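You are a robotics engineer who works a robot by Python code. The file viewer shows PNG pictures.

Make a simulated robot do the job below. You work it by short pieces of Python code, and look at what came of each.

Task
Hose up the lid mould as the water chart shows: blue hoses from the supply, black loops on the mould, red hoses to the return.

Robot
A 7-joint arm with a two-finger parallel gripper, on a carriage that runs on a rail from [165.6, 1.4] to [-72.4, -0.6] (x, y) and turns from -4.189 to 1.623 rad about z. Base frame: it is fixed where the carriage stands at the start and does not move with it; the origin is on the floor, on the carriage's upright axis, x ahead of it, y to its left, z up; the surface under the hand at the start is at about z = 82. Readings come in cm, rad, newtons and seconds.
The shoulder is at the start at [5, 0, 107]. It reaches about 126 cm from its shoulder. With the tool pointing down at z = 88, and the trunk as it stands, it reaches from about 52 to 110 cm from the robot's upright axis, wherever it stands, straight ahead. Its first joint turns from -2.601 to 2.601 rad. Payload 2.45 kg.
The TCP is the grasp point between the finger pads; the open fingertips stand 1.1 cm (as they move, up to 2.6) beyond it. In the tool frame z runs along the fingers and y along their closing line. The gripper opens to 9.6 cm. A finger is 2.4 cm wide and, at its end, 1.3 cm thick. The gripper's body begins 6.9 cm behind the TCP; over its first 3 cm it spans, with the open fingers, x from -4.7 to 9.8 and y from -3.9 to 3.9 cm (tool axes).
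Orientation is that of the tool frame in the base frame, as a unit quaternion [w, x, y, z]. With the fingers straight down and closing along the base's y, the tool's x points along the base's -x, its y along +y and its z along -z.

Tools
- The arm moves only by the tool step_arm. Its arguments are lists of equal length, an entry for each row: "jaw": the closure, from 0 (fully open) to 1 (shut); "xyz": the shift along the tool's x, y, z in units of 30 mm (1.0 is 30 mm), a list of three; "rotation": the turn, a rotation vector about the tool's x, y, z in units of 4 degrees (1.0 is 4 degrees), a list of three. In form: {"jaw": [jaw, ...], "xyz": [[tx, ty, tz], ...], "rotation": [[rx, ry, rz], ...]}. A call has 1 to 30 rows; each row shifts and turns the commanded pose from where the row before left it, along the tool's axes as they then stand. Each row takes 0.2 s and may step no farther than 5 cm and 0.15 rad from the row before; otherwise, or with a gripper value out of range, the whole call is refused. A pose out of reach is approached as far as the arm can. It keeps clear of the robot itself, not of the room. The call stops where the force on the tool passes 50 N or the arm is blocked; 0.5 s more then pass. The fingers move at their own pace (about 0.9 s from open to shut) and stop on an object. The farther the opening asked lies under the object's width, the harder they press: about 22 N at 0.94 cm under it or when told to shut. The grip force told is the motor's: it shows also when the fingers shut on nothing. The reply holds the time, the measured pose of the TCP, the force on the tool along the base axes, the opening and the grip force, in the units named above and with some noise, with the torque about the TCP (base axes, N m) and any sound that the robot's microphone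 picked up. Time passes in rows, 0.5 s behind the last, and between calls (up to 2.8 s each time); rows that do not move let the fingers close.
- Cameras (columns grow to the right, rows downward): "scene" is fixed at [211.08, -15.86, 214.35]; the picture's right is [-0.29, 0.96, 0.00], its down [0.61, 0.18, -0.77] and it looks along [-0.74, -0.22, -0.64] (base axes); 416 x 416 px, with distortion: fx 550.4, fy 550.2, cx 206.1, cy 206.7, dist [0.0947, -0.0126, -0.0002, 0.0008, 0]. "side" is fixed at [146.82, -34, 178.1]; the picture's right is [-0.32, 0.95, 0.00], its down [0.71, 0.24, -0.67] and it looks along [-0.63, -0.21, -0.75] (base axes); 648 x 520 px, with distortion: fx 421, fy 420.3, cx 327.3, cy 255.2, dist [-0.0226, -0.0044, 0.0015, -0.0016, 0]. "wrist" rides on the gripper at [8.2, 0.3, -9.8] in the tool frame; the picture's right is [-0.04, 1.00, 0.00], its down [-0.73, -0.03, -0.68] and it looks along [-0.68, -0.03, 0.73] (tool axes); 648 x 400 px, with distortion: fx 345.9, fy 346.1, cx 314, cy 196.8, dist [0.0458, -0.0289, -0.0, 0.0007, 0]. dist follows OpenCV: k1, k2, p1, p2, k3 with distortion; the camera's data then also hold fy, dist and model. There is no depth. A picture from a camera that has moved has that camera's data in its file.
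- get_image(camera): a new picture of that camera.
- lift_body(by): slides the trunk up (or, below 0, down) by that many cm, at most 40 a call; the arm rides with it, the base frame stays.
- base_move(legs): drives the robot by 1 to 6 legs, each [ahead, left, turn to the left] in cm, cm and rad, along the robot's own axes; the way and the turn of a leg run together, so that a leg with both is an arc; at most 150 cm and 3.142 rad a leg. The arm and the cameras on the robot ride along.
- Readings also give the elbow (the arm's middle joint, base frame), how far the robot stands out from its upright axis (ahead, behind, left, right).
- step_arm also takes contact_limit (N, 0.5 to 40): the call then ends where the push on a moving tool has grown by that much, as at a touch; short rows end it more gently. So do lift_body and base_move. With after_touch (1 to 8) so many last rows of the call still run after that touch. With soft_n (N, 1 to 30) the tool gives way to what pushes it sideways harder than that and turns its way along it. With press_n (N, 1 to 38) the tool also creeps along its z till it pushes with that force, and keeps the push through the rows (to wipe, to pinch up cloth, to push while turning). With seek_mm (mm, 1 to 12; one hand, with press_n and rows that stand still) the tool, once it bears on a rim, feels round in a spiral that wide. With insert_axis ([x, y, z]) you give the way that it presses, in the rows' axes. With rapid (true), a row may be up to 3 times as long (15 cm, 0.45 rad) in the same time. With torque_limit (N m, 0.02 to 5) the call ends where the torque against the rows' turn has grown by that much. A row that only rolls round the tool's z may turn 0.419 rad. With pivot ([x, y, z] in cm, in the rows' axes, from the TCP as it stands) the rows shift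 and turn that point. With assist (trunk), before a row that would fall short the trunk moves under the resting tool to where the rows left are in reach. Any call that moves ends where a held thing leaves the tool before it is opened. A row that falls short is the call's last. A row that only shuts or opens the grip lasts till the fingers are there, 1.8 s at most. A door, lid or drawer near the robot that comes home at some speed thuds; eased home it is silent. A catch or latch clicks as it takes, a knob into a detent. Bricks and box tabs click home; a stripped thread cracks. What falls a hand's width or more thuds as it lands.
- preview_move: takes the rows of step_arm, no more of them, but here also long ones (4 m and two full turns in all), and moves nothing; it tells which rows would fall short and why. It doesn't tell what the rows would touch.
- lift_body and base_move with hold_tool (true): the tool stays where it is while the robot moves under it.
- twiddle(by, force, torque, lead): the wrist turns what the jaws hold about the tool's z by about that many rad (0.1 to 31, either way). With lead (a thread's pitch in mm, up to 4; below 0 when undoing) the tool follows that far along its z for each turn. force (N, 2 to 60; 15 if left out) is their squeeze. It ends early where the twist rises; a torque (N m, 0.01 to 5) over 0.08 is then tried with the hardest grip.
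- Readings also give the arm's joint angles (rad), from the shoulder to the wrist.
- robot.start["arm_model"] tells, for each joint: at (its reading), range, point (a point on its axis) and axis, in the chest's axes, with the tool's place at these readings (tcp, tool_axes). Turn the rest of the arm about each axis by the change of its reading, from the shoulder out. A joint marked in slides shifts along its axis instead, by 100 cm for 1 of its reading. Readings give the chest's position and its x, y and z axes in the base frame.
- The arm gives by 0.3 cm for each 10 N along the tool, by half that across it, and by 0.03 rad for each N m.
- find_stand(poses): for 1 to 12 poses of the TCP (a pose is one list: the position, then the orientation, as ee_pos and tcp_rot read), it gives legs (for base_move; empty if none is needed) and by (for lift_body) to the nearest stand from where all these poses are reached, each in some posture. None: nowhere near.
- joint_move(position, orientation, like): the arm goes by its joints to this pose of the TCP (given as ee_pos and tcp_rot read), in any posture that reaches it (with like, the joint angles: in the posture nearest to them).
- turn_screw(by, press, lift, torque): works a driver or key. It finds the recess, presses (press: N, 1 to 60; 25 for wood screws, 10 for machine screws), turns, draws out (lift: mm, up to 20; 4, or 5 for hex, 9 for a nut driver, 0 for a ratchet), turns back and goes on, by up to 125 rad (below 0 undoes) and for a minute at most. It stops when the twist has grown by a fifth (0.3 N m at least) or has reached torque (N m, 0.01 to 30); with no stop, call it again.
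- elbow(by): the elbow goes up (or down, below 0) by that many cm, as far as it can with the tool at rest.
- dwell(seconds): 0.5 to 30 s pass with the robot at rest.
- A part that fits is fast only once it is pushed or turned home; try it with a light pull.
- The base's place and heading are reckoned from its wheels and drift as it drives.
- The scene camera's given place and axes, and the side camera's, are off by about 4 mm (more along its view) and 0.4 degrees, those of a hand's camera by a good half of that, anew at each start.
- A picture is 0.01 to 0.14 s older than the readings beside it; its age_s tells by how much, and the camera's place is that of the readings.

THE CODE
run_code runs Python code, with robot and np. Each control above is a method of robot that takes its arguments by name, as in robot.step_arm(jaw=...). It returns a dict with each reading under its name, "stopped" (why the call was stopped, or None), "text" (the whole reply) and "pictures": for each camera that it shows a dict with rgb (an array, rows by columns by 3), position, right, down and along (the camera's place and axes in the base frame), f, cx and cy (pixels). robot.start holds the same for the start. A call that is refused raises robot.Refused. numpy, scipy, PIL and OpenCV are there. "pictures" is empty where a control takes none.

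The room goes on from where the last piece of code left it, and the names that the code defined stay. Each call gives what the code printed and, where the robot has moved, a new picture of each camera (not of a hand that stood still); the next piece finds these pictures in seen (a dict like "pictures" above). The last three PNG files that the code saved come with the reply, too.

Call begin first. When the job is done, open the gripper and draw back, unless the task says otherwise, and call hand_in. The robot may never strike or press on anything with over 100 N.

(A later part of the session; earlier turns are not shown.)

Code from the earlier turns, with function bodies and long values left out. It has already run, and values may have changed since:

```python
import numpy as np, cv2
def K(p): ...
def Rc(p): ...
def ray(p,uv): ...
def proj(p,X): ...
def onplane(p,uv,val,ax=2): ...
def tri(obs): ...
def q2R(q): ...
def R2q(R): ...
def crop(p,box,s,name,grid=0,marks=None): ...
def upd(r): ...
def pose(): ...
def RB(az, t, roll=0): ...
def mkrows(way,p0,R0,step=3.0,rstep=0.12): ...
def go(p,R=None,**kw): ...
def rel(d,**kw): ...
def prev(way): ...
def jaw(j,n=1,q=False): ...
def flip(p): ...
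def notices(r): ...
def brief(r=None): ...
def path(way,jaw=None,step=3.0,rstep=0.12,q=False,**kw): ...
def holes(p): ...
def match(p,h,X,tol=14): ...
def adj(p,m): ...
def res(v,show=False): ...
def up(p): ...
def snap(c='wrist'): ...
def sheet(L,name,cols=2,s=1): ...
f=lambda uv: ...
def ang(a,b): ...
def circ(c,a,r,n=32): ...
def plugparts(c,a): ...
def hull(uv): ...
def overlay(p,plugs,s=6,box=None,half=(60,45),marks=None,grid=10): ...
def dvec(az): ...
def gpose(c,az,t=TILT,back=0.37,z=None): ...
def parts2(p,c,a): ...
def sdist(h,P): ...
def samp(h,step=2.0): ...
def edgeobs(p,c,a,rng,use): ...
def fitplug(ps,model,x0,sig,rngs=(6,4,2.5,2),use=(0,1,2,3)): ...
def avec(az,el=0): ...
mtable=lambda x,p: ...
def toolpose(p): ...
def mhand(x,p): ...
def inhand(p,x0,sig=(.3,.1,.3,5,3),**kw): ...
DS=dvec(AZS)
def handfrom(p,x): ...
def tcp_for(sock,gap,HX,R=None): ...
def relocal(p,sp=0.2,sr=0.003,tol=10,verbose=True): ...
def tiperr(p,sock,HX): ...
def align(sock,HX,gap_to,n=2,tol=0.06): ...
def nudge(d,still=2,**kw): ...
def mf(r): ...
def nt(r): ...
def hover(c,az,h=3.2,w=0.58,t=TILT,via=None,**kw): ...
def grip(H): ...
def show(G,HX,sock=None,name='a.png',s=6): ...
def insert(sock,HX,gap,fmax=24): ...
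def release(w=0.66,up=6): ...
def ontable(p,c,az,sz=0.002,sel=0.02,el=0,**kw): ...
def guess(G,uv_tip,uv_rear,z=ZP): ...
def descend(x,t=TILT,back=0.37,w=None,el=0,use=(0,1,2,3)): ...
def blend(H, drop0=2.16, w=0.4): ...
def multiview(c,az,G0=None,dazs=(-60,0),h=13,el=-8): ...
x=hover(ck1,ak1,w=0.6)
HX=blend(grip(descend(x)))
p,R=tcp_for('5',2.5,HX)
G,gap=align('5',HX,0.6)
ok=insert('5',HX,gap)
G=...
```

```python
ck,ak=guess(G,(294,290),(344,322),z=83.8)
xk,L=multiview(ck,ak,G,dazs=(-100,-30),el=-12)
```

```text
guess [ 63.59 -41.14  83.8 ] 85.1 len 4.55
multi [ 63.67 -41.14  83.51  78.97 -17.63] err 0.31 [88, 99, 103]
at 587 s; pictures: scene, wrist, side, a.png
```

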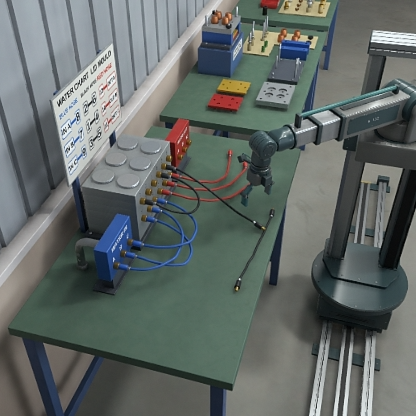

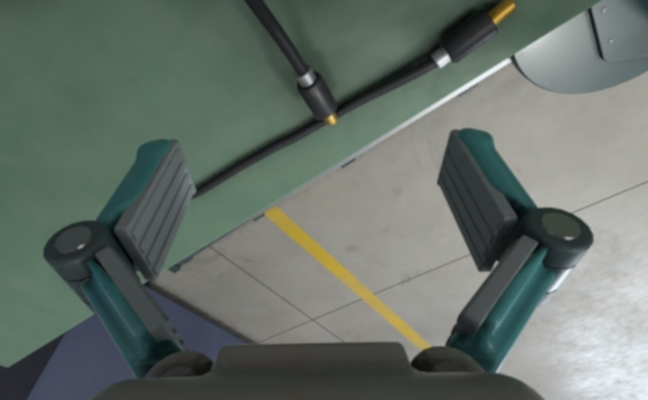

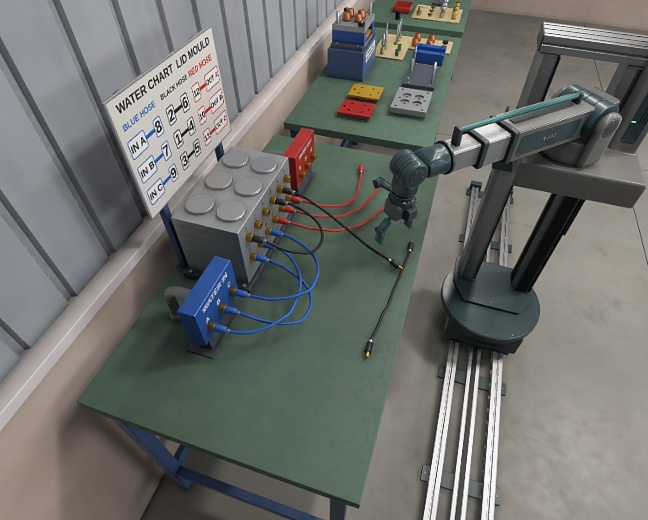

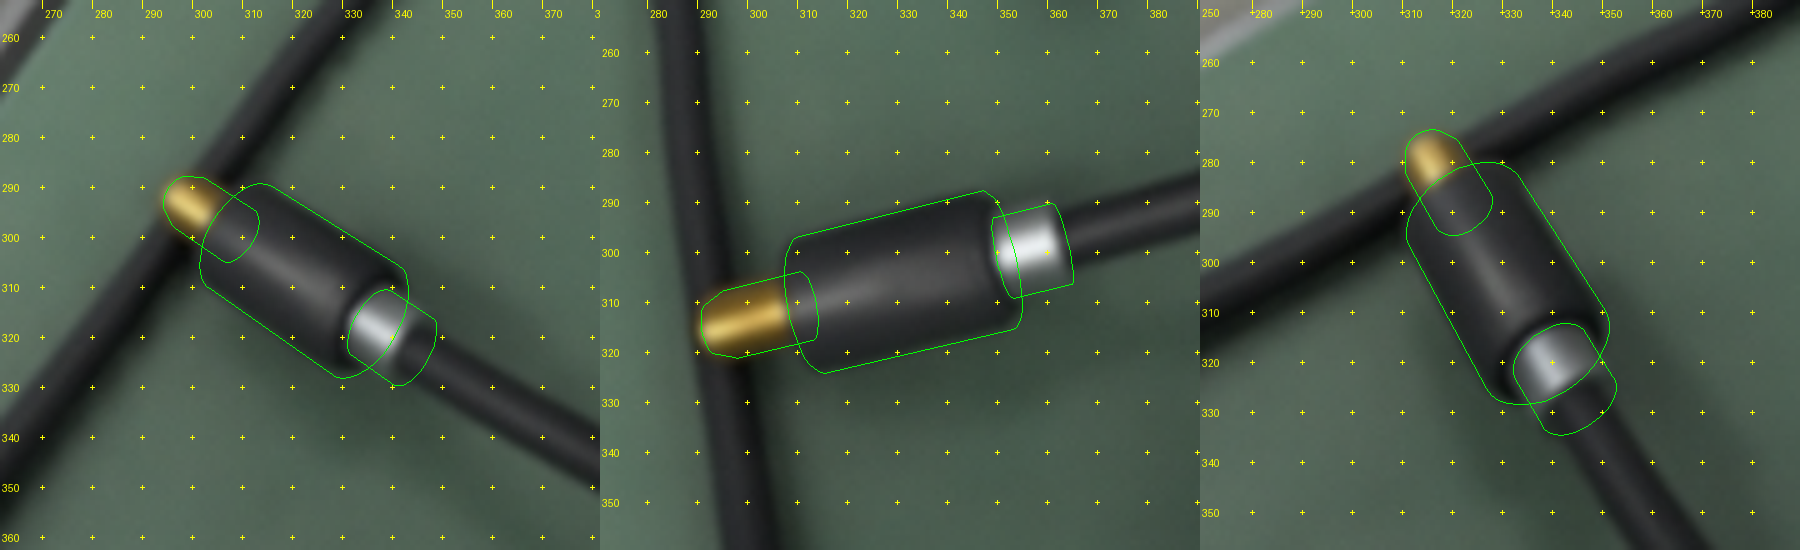

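```python
def gpose2(x,Hd=(-0.42,0.05,2.05),rel_t=20):
    R=RB(x[3],rel_t+x[4]); return x[:3]-R@np.array(Hd),R
p,R=gpose2(xk)
path([(p-R[:,2]*7,R)],jaw=0.6,q=True); go(p-R[:,2]*3.2,R,step=1.5); upd(robot.dwell(seconds=0.5))
G=snap()
x1,e,O=fitplug([G],mtable,xk,[1,1,1,15,15],rngs=(7,5,3,2.5)); print(x1,e)
x2,e,O=fitplug(L+[G],mtable,xk,[1,1,1,15,15],rngs=(7,5,3,2.5)); print(x2,e)
overlay(G,[mtable(x1,0)],s=5,half=(100,80)).save('a.png')
```

```text
t 589.6 pos [63.59, -41.8, 88.73] F [0.0, 0.3, 0.4] T [-0.01, 0.02, -0.02] w 3.84 g 0.1 q [ 0.8   1.45  0.07  0.07  0.04 -1.46 -2.18] []
[ 63.63 -40.96  83.7   79.15 -17.83] 0.394309412210401
[ 63.6  -41.15  83.75  78.2  -21.38] 0.40035782115209506
at 590 s; pictures: scene, wrist, side, a.png
```

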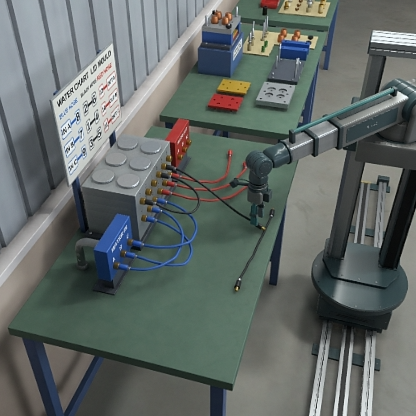

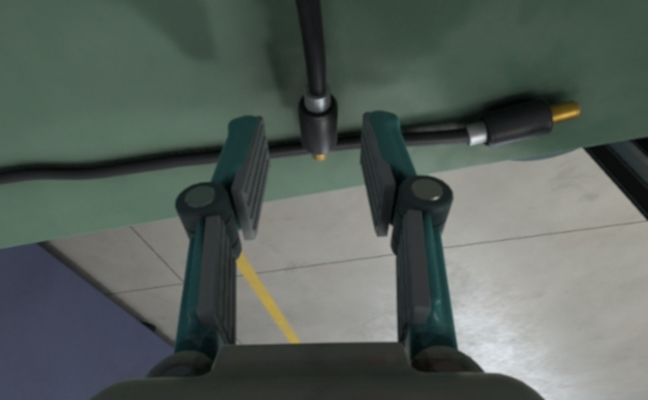

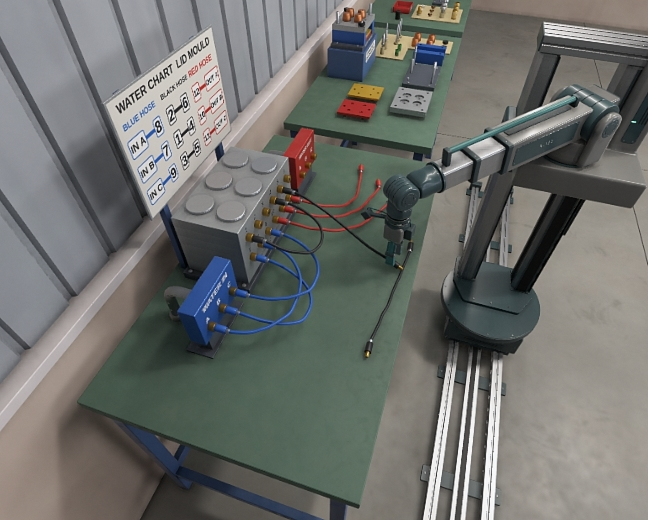

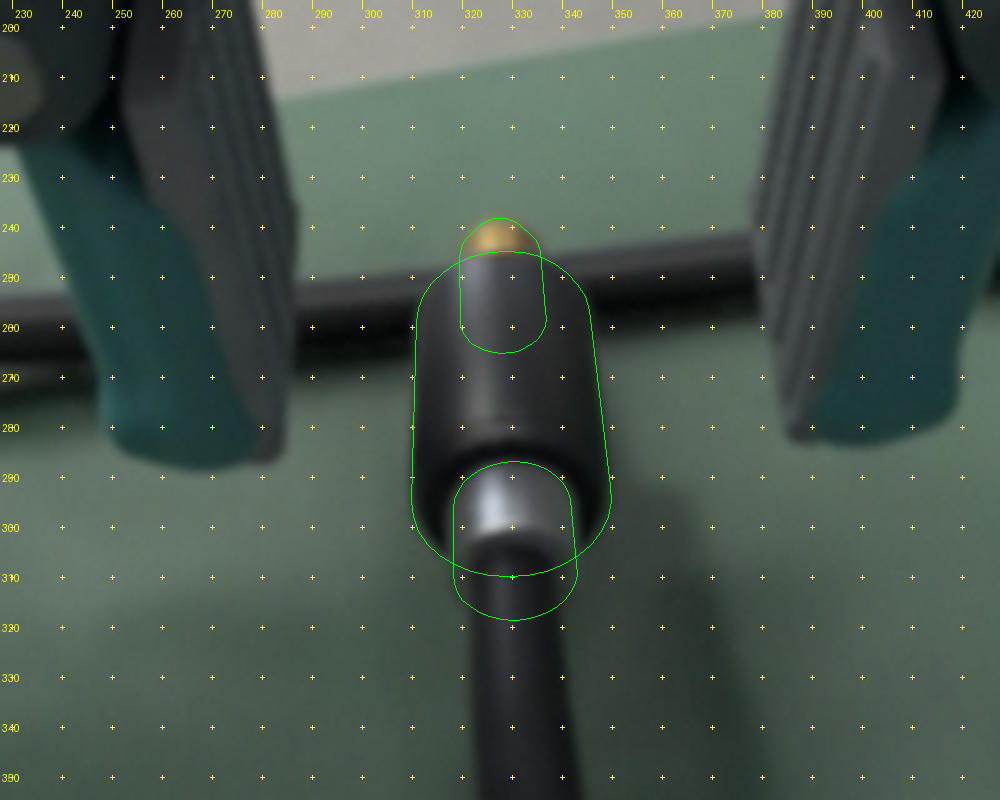

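```python
x1=ontable(G,[63.63,-41.0,83.78],79.1,el=-18,sel=5)
t0,R0=toolpose(G); p,R=gpose2(x1)
dlt=p-t0; print(dlt)
go(pose()[0]+dlt-R[:,2]*(dlt@R[:,2]),R,step=1,q=True,jaw=0.65)
r=rel(R[:,2]*(dlt@R[:,2]),step=0.6,contact_limit=3); upd(robot.dwell(seconds=0.5))
G=snap()
xa=ontable(G,x1[:3],x1[3],el=x1[4],sel=5); H=handfrom(G,xa); print(H)
xb,e,O=fitplug([G],mtable,xa,[1,1,1,15,15],rngs=(4,3,2.5)); print(xb,e,handfrom(G,xb))
overlay(G,[mtable(xa,0)],s=5,half=(100,80)).save('a.png')
```

```text
plug [ 63.62 -41.02  83.78  79.16 -18.08] err 0.35 131
[-0.12  0.45 -3.12]
t 592.5 pos [63.51, -41.35, 85.88] F [1.0, -0.1, -0.1] T [0.03, -0.02, 0.04] w 3.32 g 0.1 q [ 0.79  1.4   0.07  0.07  0.03 -1.42 -2.17] []
plug [ 63.58 -41.11  83.78  79.27 -18.5 ] err 0.33 134
[-0.32  0.04  1.96 20.44  0.35]
[ 63.61 -40.96  83.6   79.32 -17.88] 0.3018780666704669 [-0.46  0.04  2.14 19.82  0.4 ]
at 593 s; pictures: scene, wrist, side, a.png
```

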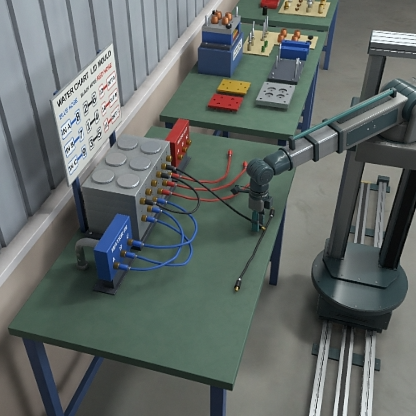

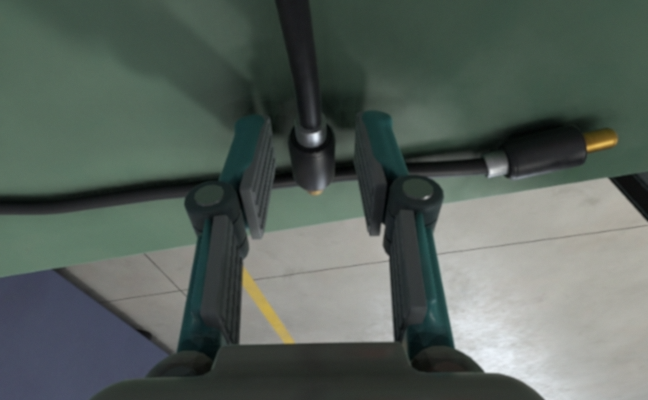

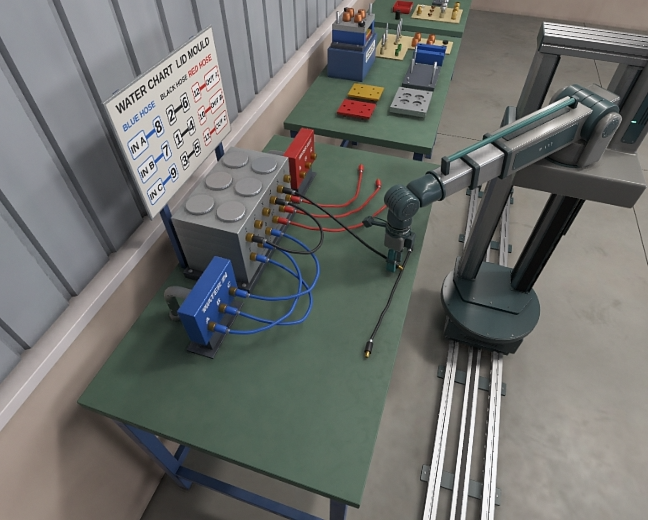

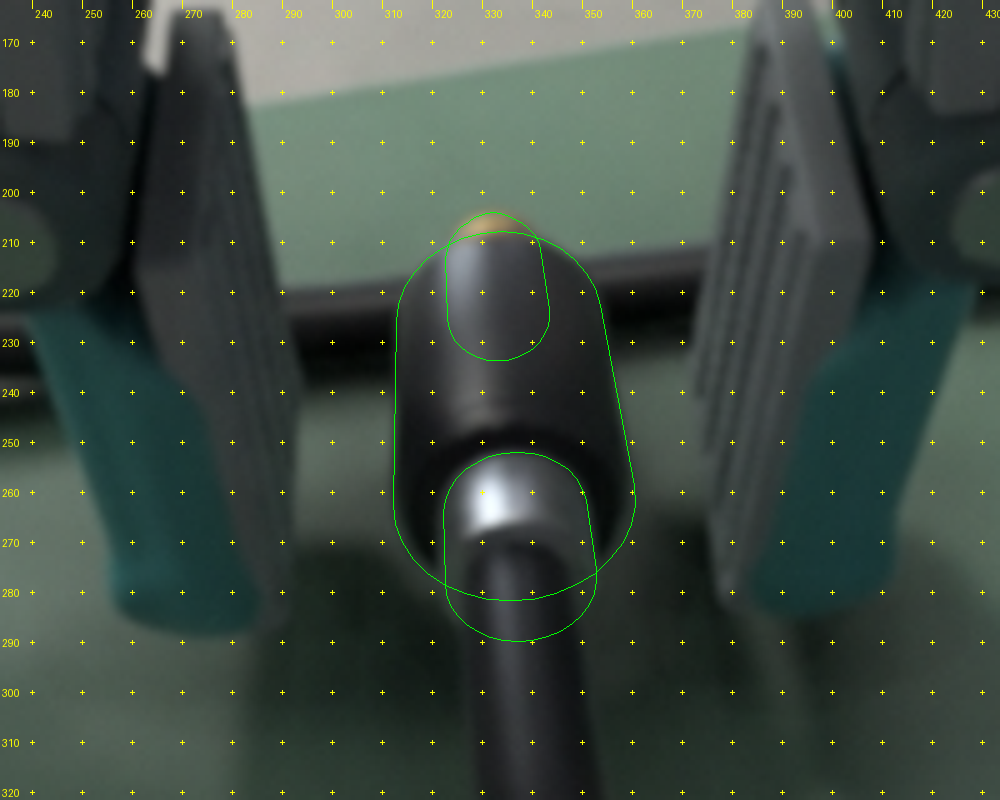

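```python
HX=grip(np.array([-0.37,0,2.02,20.2,0]))
rel([0,-1,6],step=1.5)
p,R=tcp_for('3',2.5,HX)
path([([65.5,-45,98],RB(60,15)),([70,-49,104],RB(25,20)),([75,-57,106],RB(-20,20)),([74,-64,106],RB(-60,20)),(p+[0,1,3.5],R),(p,R)],step=2,rstep=0.1)
G,gap=align('3',HX,0.6); show(G,HX,'3');
```

```text
t 593.8 pos [63.49, -41.33, 85.88] F [0.2, -0.4, 0.4] T [0.01, 0.04, 0.02] w 1.79 g 21.7 q [ 0.79  1.4   0.07  0.07  0.03 -1.42 -2.17] ['mean force: [0.21, 0.04, 0.15]']
t 595.4 pos [63.61, -42.32, 91.73] F [0.4, 0.9, -1.7] T [-0.05, -0.04, -0.03] w 1.79 g 22.1 q [ 0.8   1.5   0.07  0.07  0.03 -1.52 -2.18] []
t 603.1 pos [69.67, -70.58, 101.09] F [0.0, -0.2, -0.7] T [-0.06, 0.03, -0.03] w 1.79 g 21.8 q [ 0.92  1.62  0.17  0.17 -0.22 -1.34  0.67] []
holes [('3', np.float64(0.97)), ('6', np.float64(0.94))] shift [-0.01 -0.04 -0.07] rot [ 0.01  0.01 -0.02] res 0.01
gap 2.4 lateral [-0.14 -0.   -0.09] axis [0. 0. 0.]
no holes
gap 0.68 lateral [0.03 0.   0.07] axis [ 0. -0.  0.]
no holes
gap 0.45 lateral [0.02 0.   0.01] axis [ 0. -0.  0.]
at 606 s; pictures: scene, wrist, side, a.png
```

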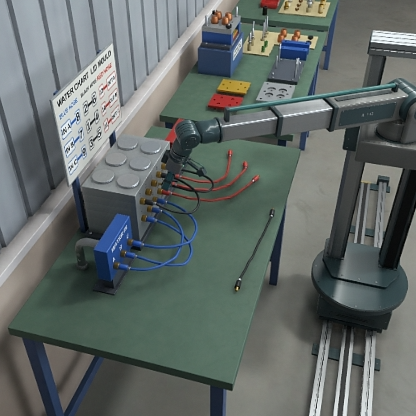

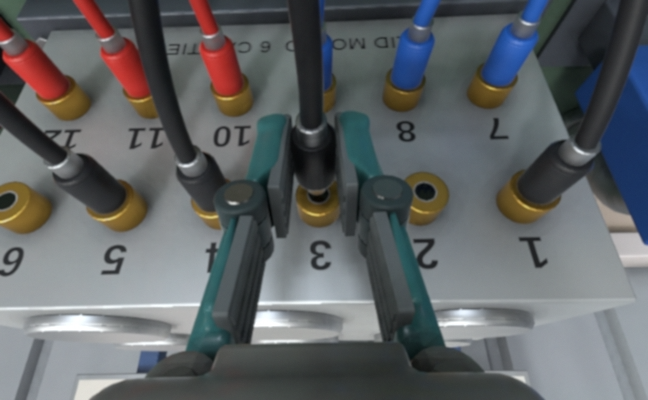

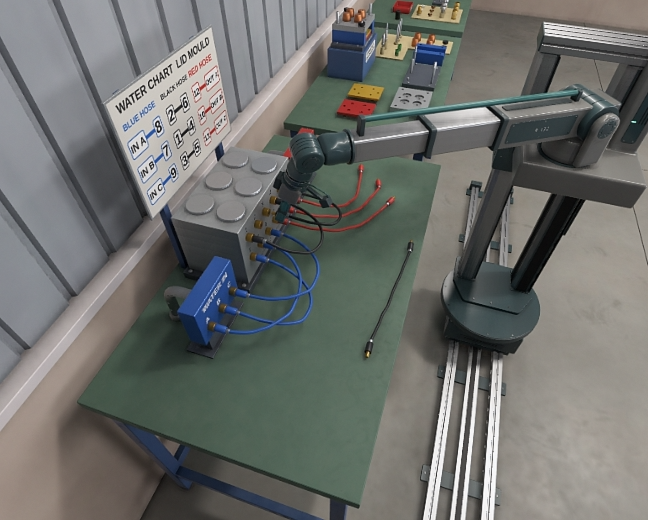

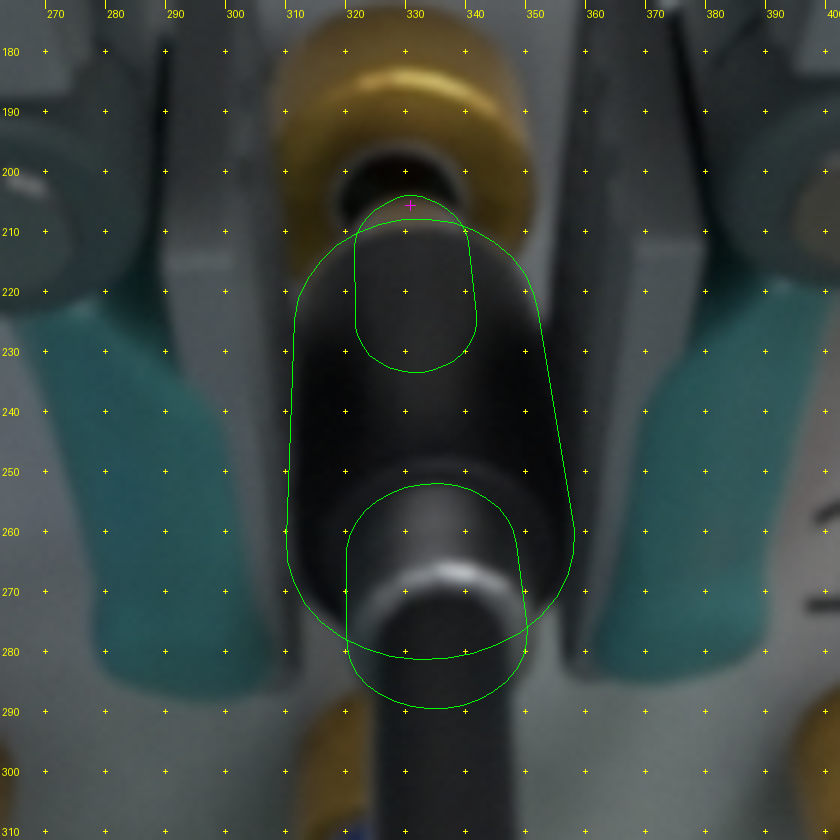

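```python
nudge([0.07,0,0])
ok=insert('3',HX,0.55); print(ok)
if ok:
    release()
    path([([69,-66,112],None),([62,-50,110],RB(-130,10)),([58,-39,97],RB(180,5))],jaw=0.3)
    G=snap(); crop(G,(0,0,648,400),2,'a.png',grid=50)
```

```text
['heard: snap']
-0.35:[0.2, -0.2, -0.2] -0.15:[0.3, -0.3, 0.2] 0.05:[0.4, -0.4, 0.1] 0.25:[0.6, -0.7, 0.2] 0.45:[-1.3, 0.2, -0.3] 0.65:[-3.0, 1.8, 0.1] 0.85:[-1.6, 3.8, 0.4] 1.05:[-0.0, 4.7, 0.5] 1.25:[0.3, 4.8, 0.1] 1.45:[-0.2, 8.0, -0.2] 1.65:[-1.2, 10.4, 0.4] 1.85:[-1.0, 13.6, -0.6] 2.05:[0.3, 16.4, -0.7] 2.25:[-0.2, 13.0, -0.9]
gap -1.6 lateral [-0.04 -0.   -0.03] axis [0. 0. 0.]
pull 5.6 []
True
t 627.8 pos [69.89, -72.6, 106.68] F [-0.9, -0.8, -0.8] T [-0.01, -0.02, -0.01] w 3.24 g 0.1 q [ 0.94  1.68  0.18  0.18 -0.21 -1.4   0.64] []
t 631.9 pos [57.92, -38.95, 96.95] F [0.3, 0.5, -0.4] T [0.01, 0.02, -0.01] w 6.76 g 0.0 q [ 0.8   1.59  0.04  0.04 -0.06 -1.65  2.35] []
at 632 s; pictures: scene, wrist, side, a.png
```

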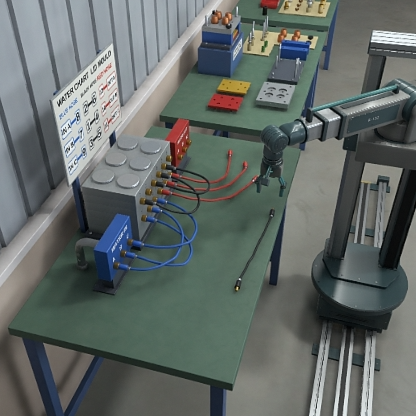

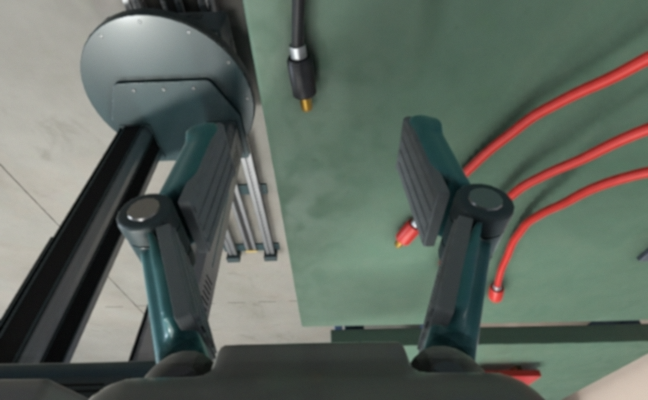

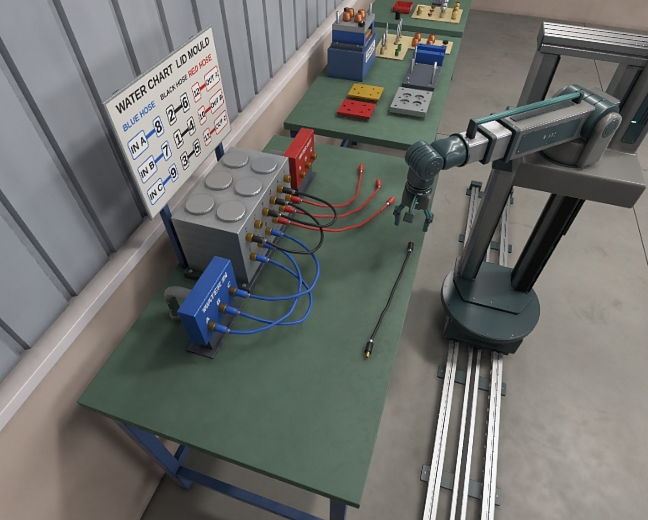

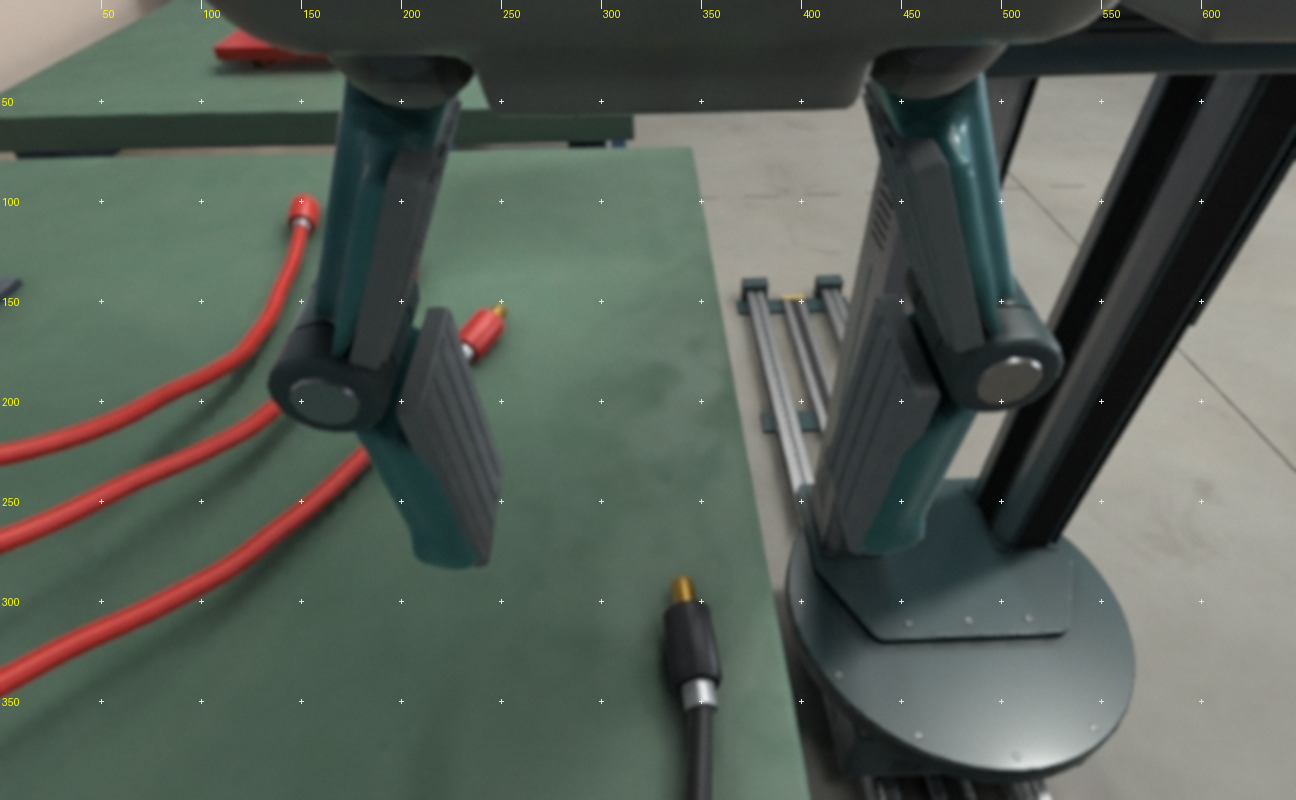

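```python
ck2,ak2=guess(G,(340,288),(350,355))
x=hover(ck2,ak2,w=0.62)
```

```text
guess [ 54.16 -38.16  82.77] -175.7 len 5.21
t 634.0 pos [55.22, -38.17, 88.32] F [0.6, -0.1, 0.7] T [-0.04, -0.01, -0.02] w 3.65 g 0.0 q [ 0.74  1.41  0.05  0.05 -0.26 -1.66  2.34] []
plug [  54.37  -38.08   82.77 -175.72   -0.  ] err 0.42 134
at 634 s; pictures: scene, wrist, side, a.png
```

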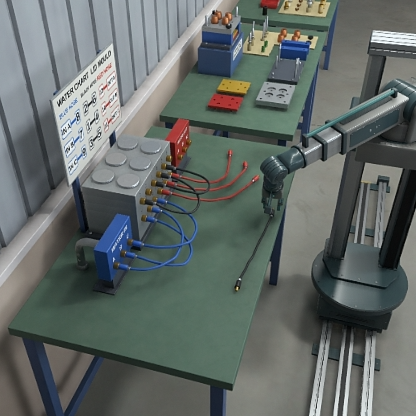

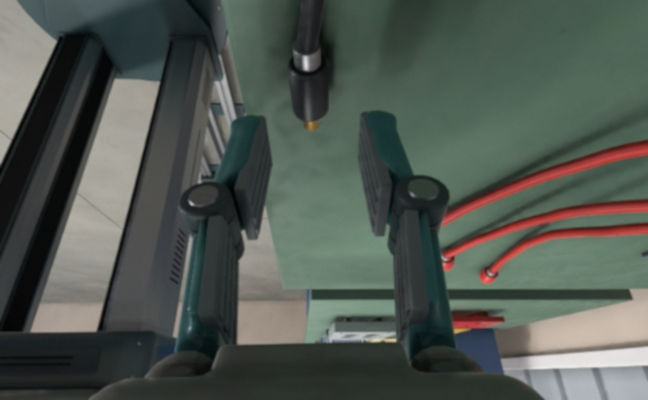

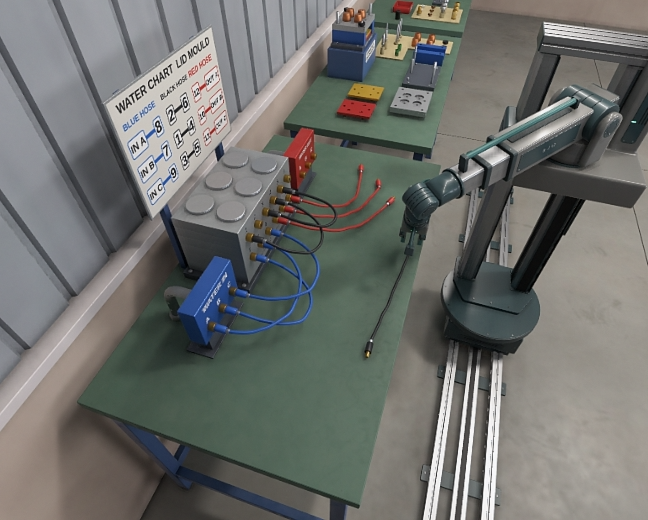

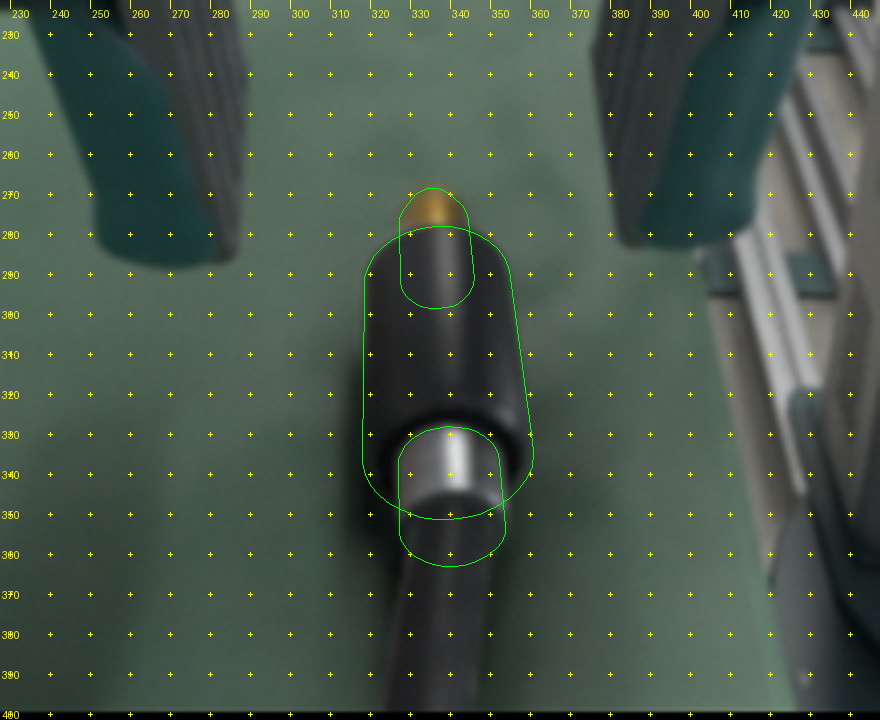

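```python
HX=blend(grip(descend(x))); print(HX)
rel([-0.5,-1.5,6],step=1.5,q=True)
p,R=tcp_for('6',2.5,HX)
path([([53,-48,98],RB(200,20)),([51,-58,101.5],RB(230,20)),([52.5,-66.5,101.5],RB(258,20)),(p,R)],step=2,rstep=0.1)
G,gap=align('6',HX,0.6); show(G,HX,'6');
```

```text
t 636.3 pos [55.3, -37.95, 84.9] F [-0.1, -0.2, 0.1] T [-0.03, 0.01, 0.0] w 3.65 g 0.0 q [ 0.74  1.35  0.06  0.06 -0.25 -1.6   2.36] []
plug [  54.15  -38.08   82.77 -176.19    0.01] err 0.33 133
H [-0.35  0.04  2.51 19.93 -0.15] drop 2.24 fwd 1.18 side 0.05
t 637.4 pos [55.3, -37.95, 84.91] F [0.2, 0.3, -0.6] T [0.02, -0.02, 0.01] w 1.81 g 21.8 q [ 0.74  1.35  0.06  0.06 -0.25 -1.6   2.36] ['mean force: [0.39, 0.0, 0.01]']
[-0.3   0.11  2.44 19.93  0.  ]
t 643.5 pos [54.42, -70.8, 101.49] F [-0.7, -0.4, -0.6] T [-0.01, -0.04, 0.03] w 1.81 g 21.9 q [ 1.1   1.63  0.13  0.13 -0.16 -1.32  0.49] []
holes [('6', np.float64(0.94)), ('OA', np.float64(0.88)), ('OB', np.float64(0.85))] shift [ 0.06 -0.06  0.12] rot [-0.01  0.02 -0.08] res 0.05
gap 2.34 lateral [ 0.2  0.  -0.1] axis [ 0.  0. -0.]
gap 0.56 lateral [-0.01 -0.   -0.11] axis [ 0.  0. -0.]
gap 0.67 lateral [-0.04 -0.    0.13] axis [ 0. -0. -0.]
at 646 s; pictures: scene, wrist, side, b.png, a.png
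```

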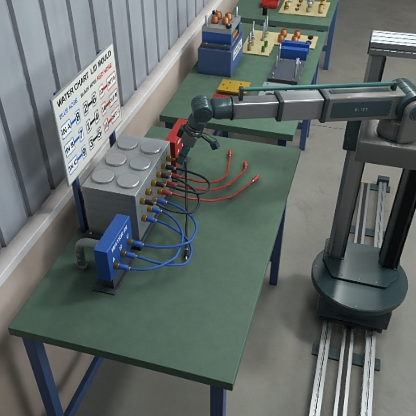

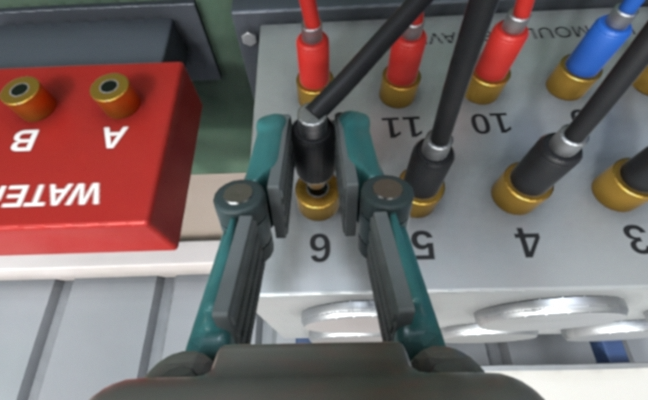

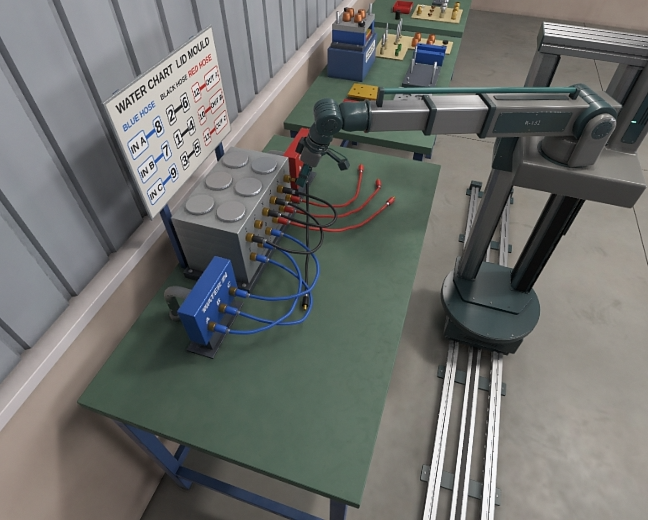

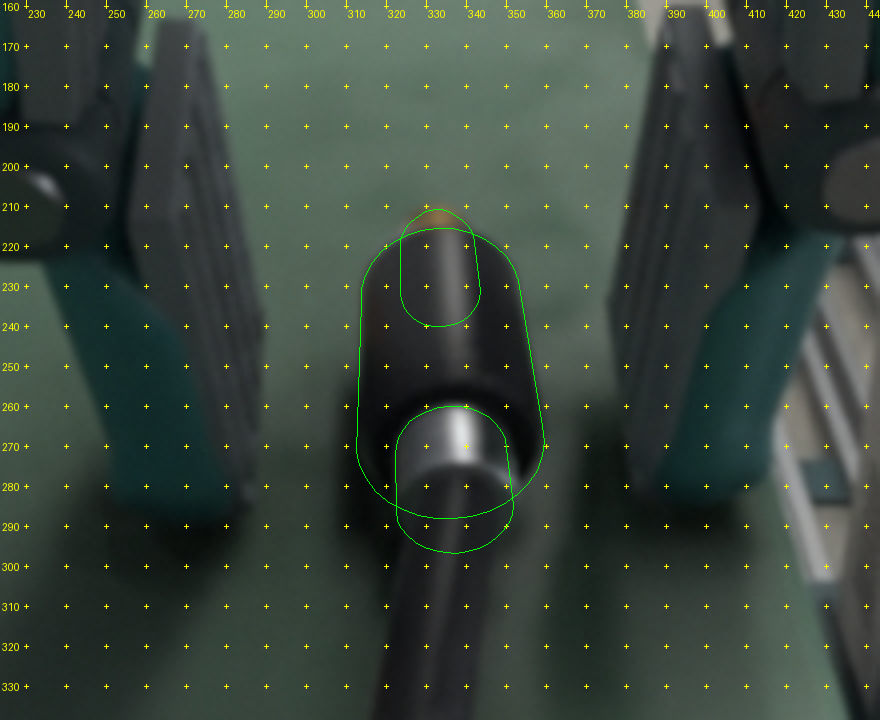

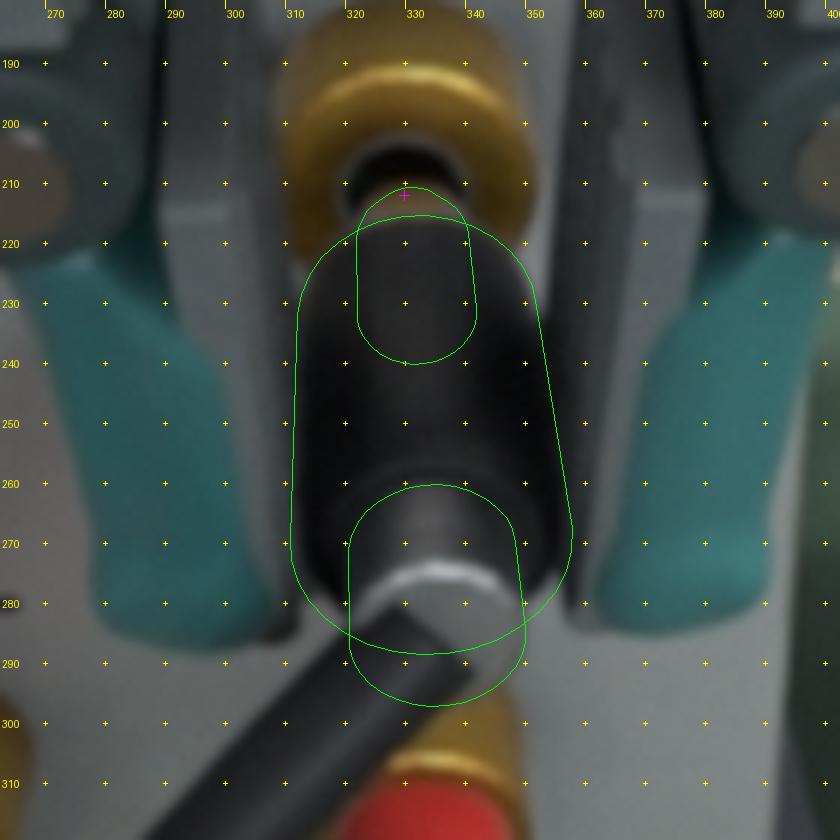

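```python
rel(-DS*3,step=1.5)
a=snap('side'); b=snap('scene')
sheet([crop(a,(250,170,370,340),6,None,grid=20),crop(b,(140,140,230,267.5),8,None,grid=20).resize((720,1020))],'a.png')
```

```text
t 647.0 pos [54.13, -69.33, 101.56] F [0.7, -0.1, -0.6] T [-0.02, -0.01, -0.03] w 1.81 g 22.2 q [ 1.09  1.63  0.12  0.12 -0.16 -1.32  0.49] []
at 647 s; pictures: scene, wrist, side, a.png
```

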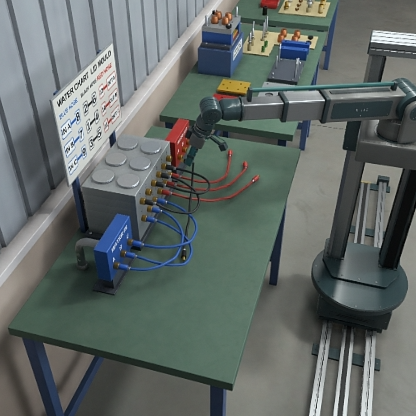

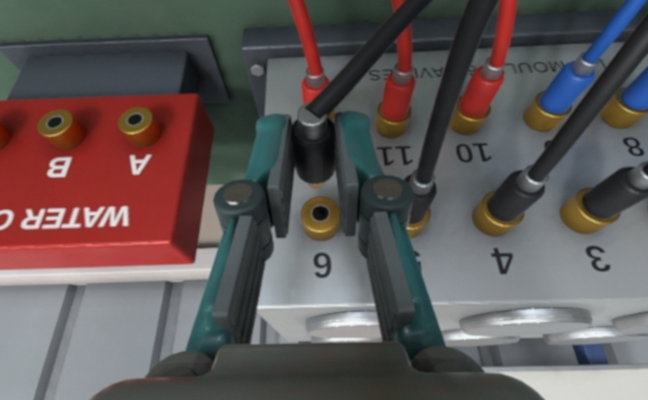

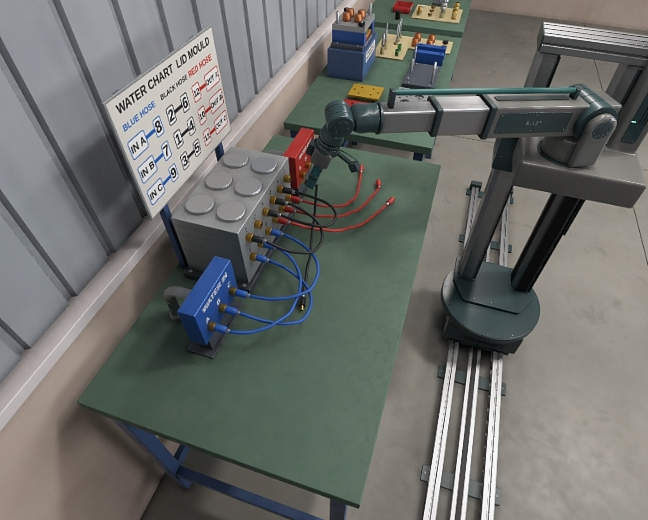

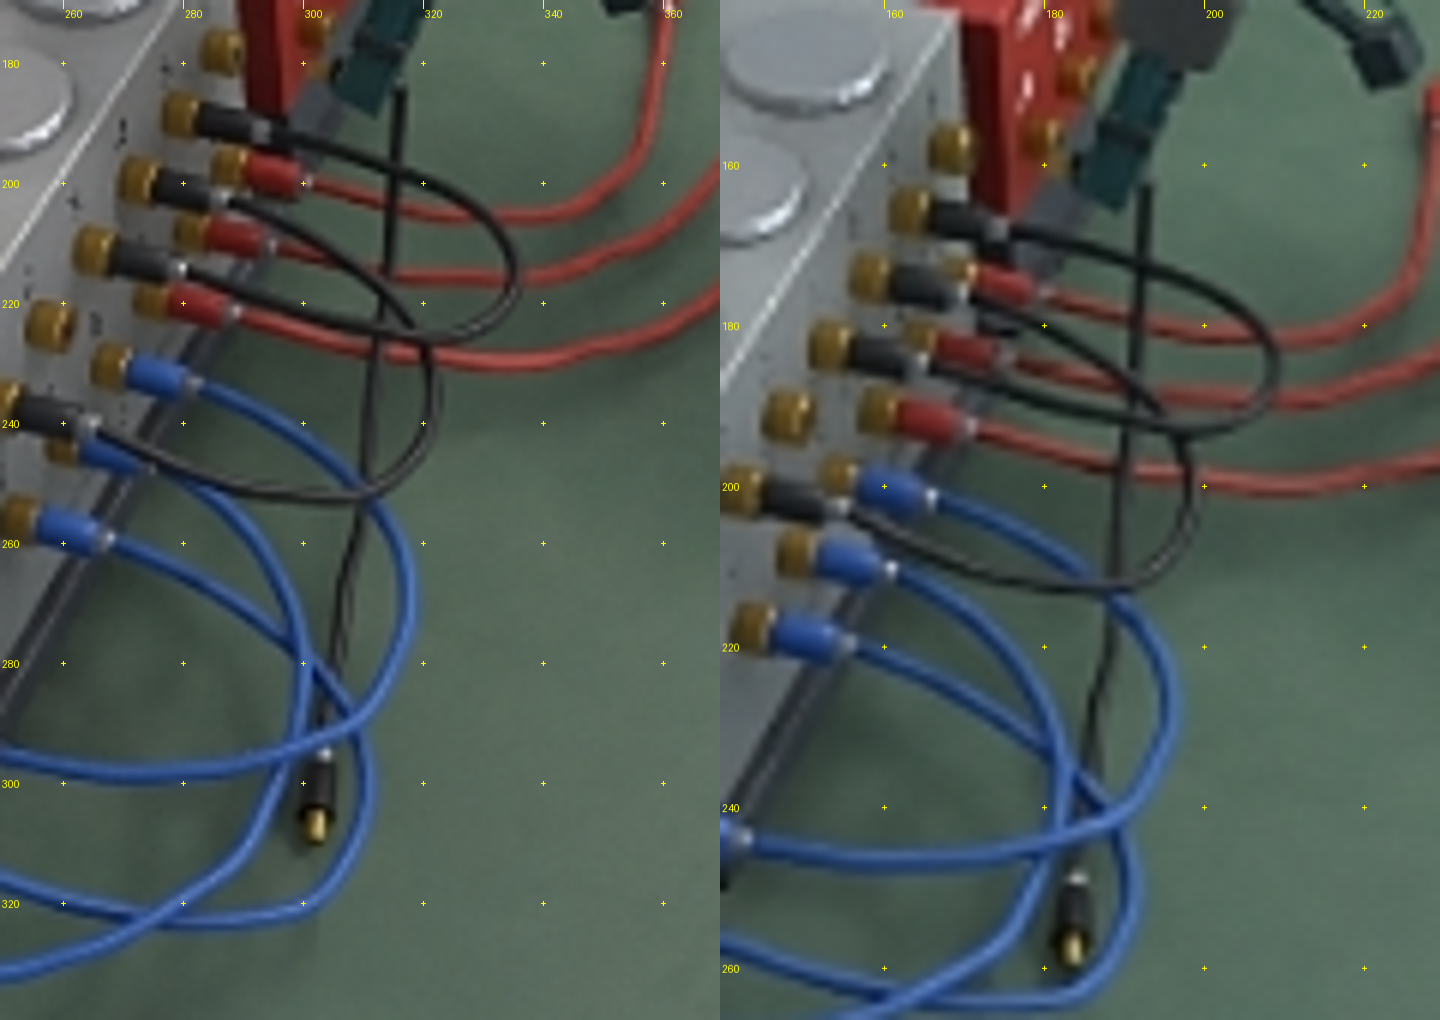

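```python
path([([52,-60,101],RB(-95,20)),([49,-50,100],RB(-110,20)),([41,-45,100],RB(-120,20))],step=1.5,rstep=0.1,contact_limit=5)
a=snap('side'); crop(a,(250,130,450,340),5,'a.png',grid=20);
```

```text
t 659.0 pos [42.18, -46.03, 100.2] F [-0.2, 0.3, -1.1] T [0.01, 0.0, 0.02] w 1.81 g 21.9 q [ 1.03  1.63  0.    0.   -0.3  -1.46  1.05] ['out of reach, approached as far as the arm can: row 21 (row 21: joint 3, 4 at its end (1 is at the shoulder); short by 1.6 cm and 0.017 rad)']
at 659 s; pictures: scene, wrist, side, a.png
```

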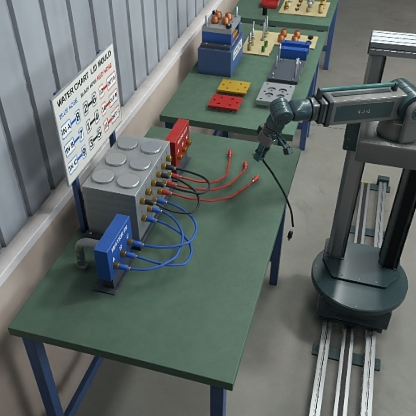

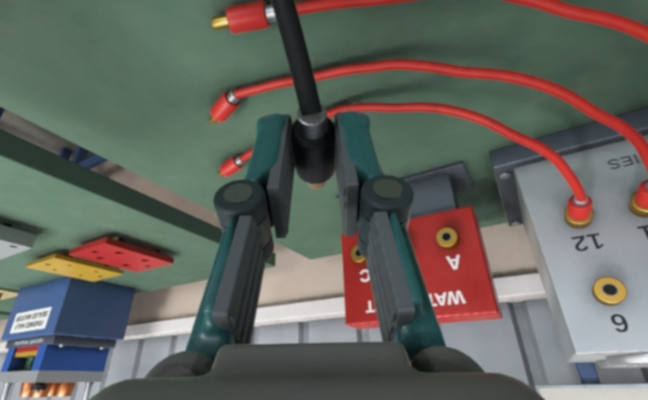

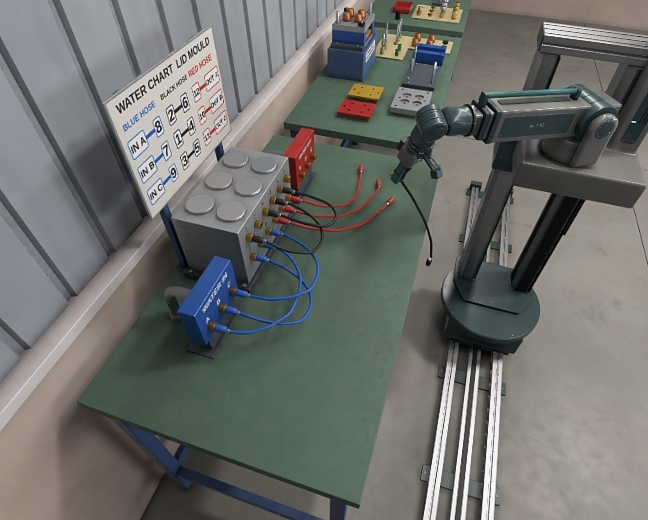

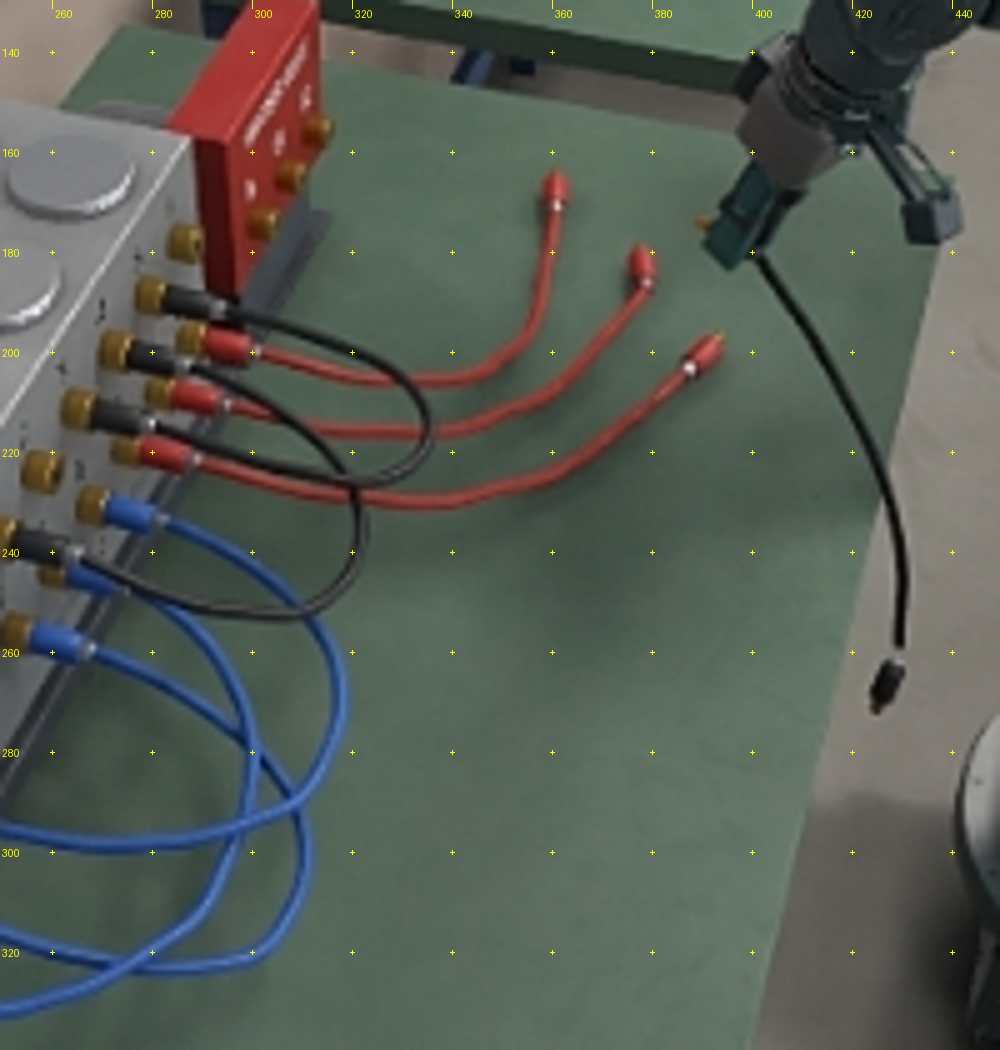

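```python
prev([([50,-48,110],RB(-100,20)),([54,-48,122],RB(-95,20))])
path([([50,-48,110],RB(-100,20)),([54,-48,122],RB(-95,20))],step=1.5,rstep=0.1,contact_limit=5)
upd(robot.dwell(seconds=2))
a=snap('side'); b=snap('scene')
sheet([crop(a,(300,80,480,320),4,None,grid=20),crop(b,(180,60,315,240),5.3334,None,grid=20).resize((720,960))],'a.png')
```

```text
every row is in reach
t 672.7 pos [54.04, -48.12, 121.87] F [-0.3, 1.2, -0.9] T [-0.02, 0.02, 0.0] w 1.81 g 22.6 q [ 0.89  2.    0.06  0.06 -0.24 -1.74  0.7 ] []
at 675 s; pictures: scene, wrist, side, a.png
```

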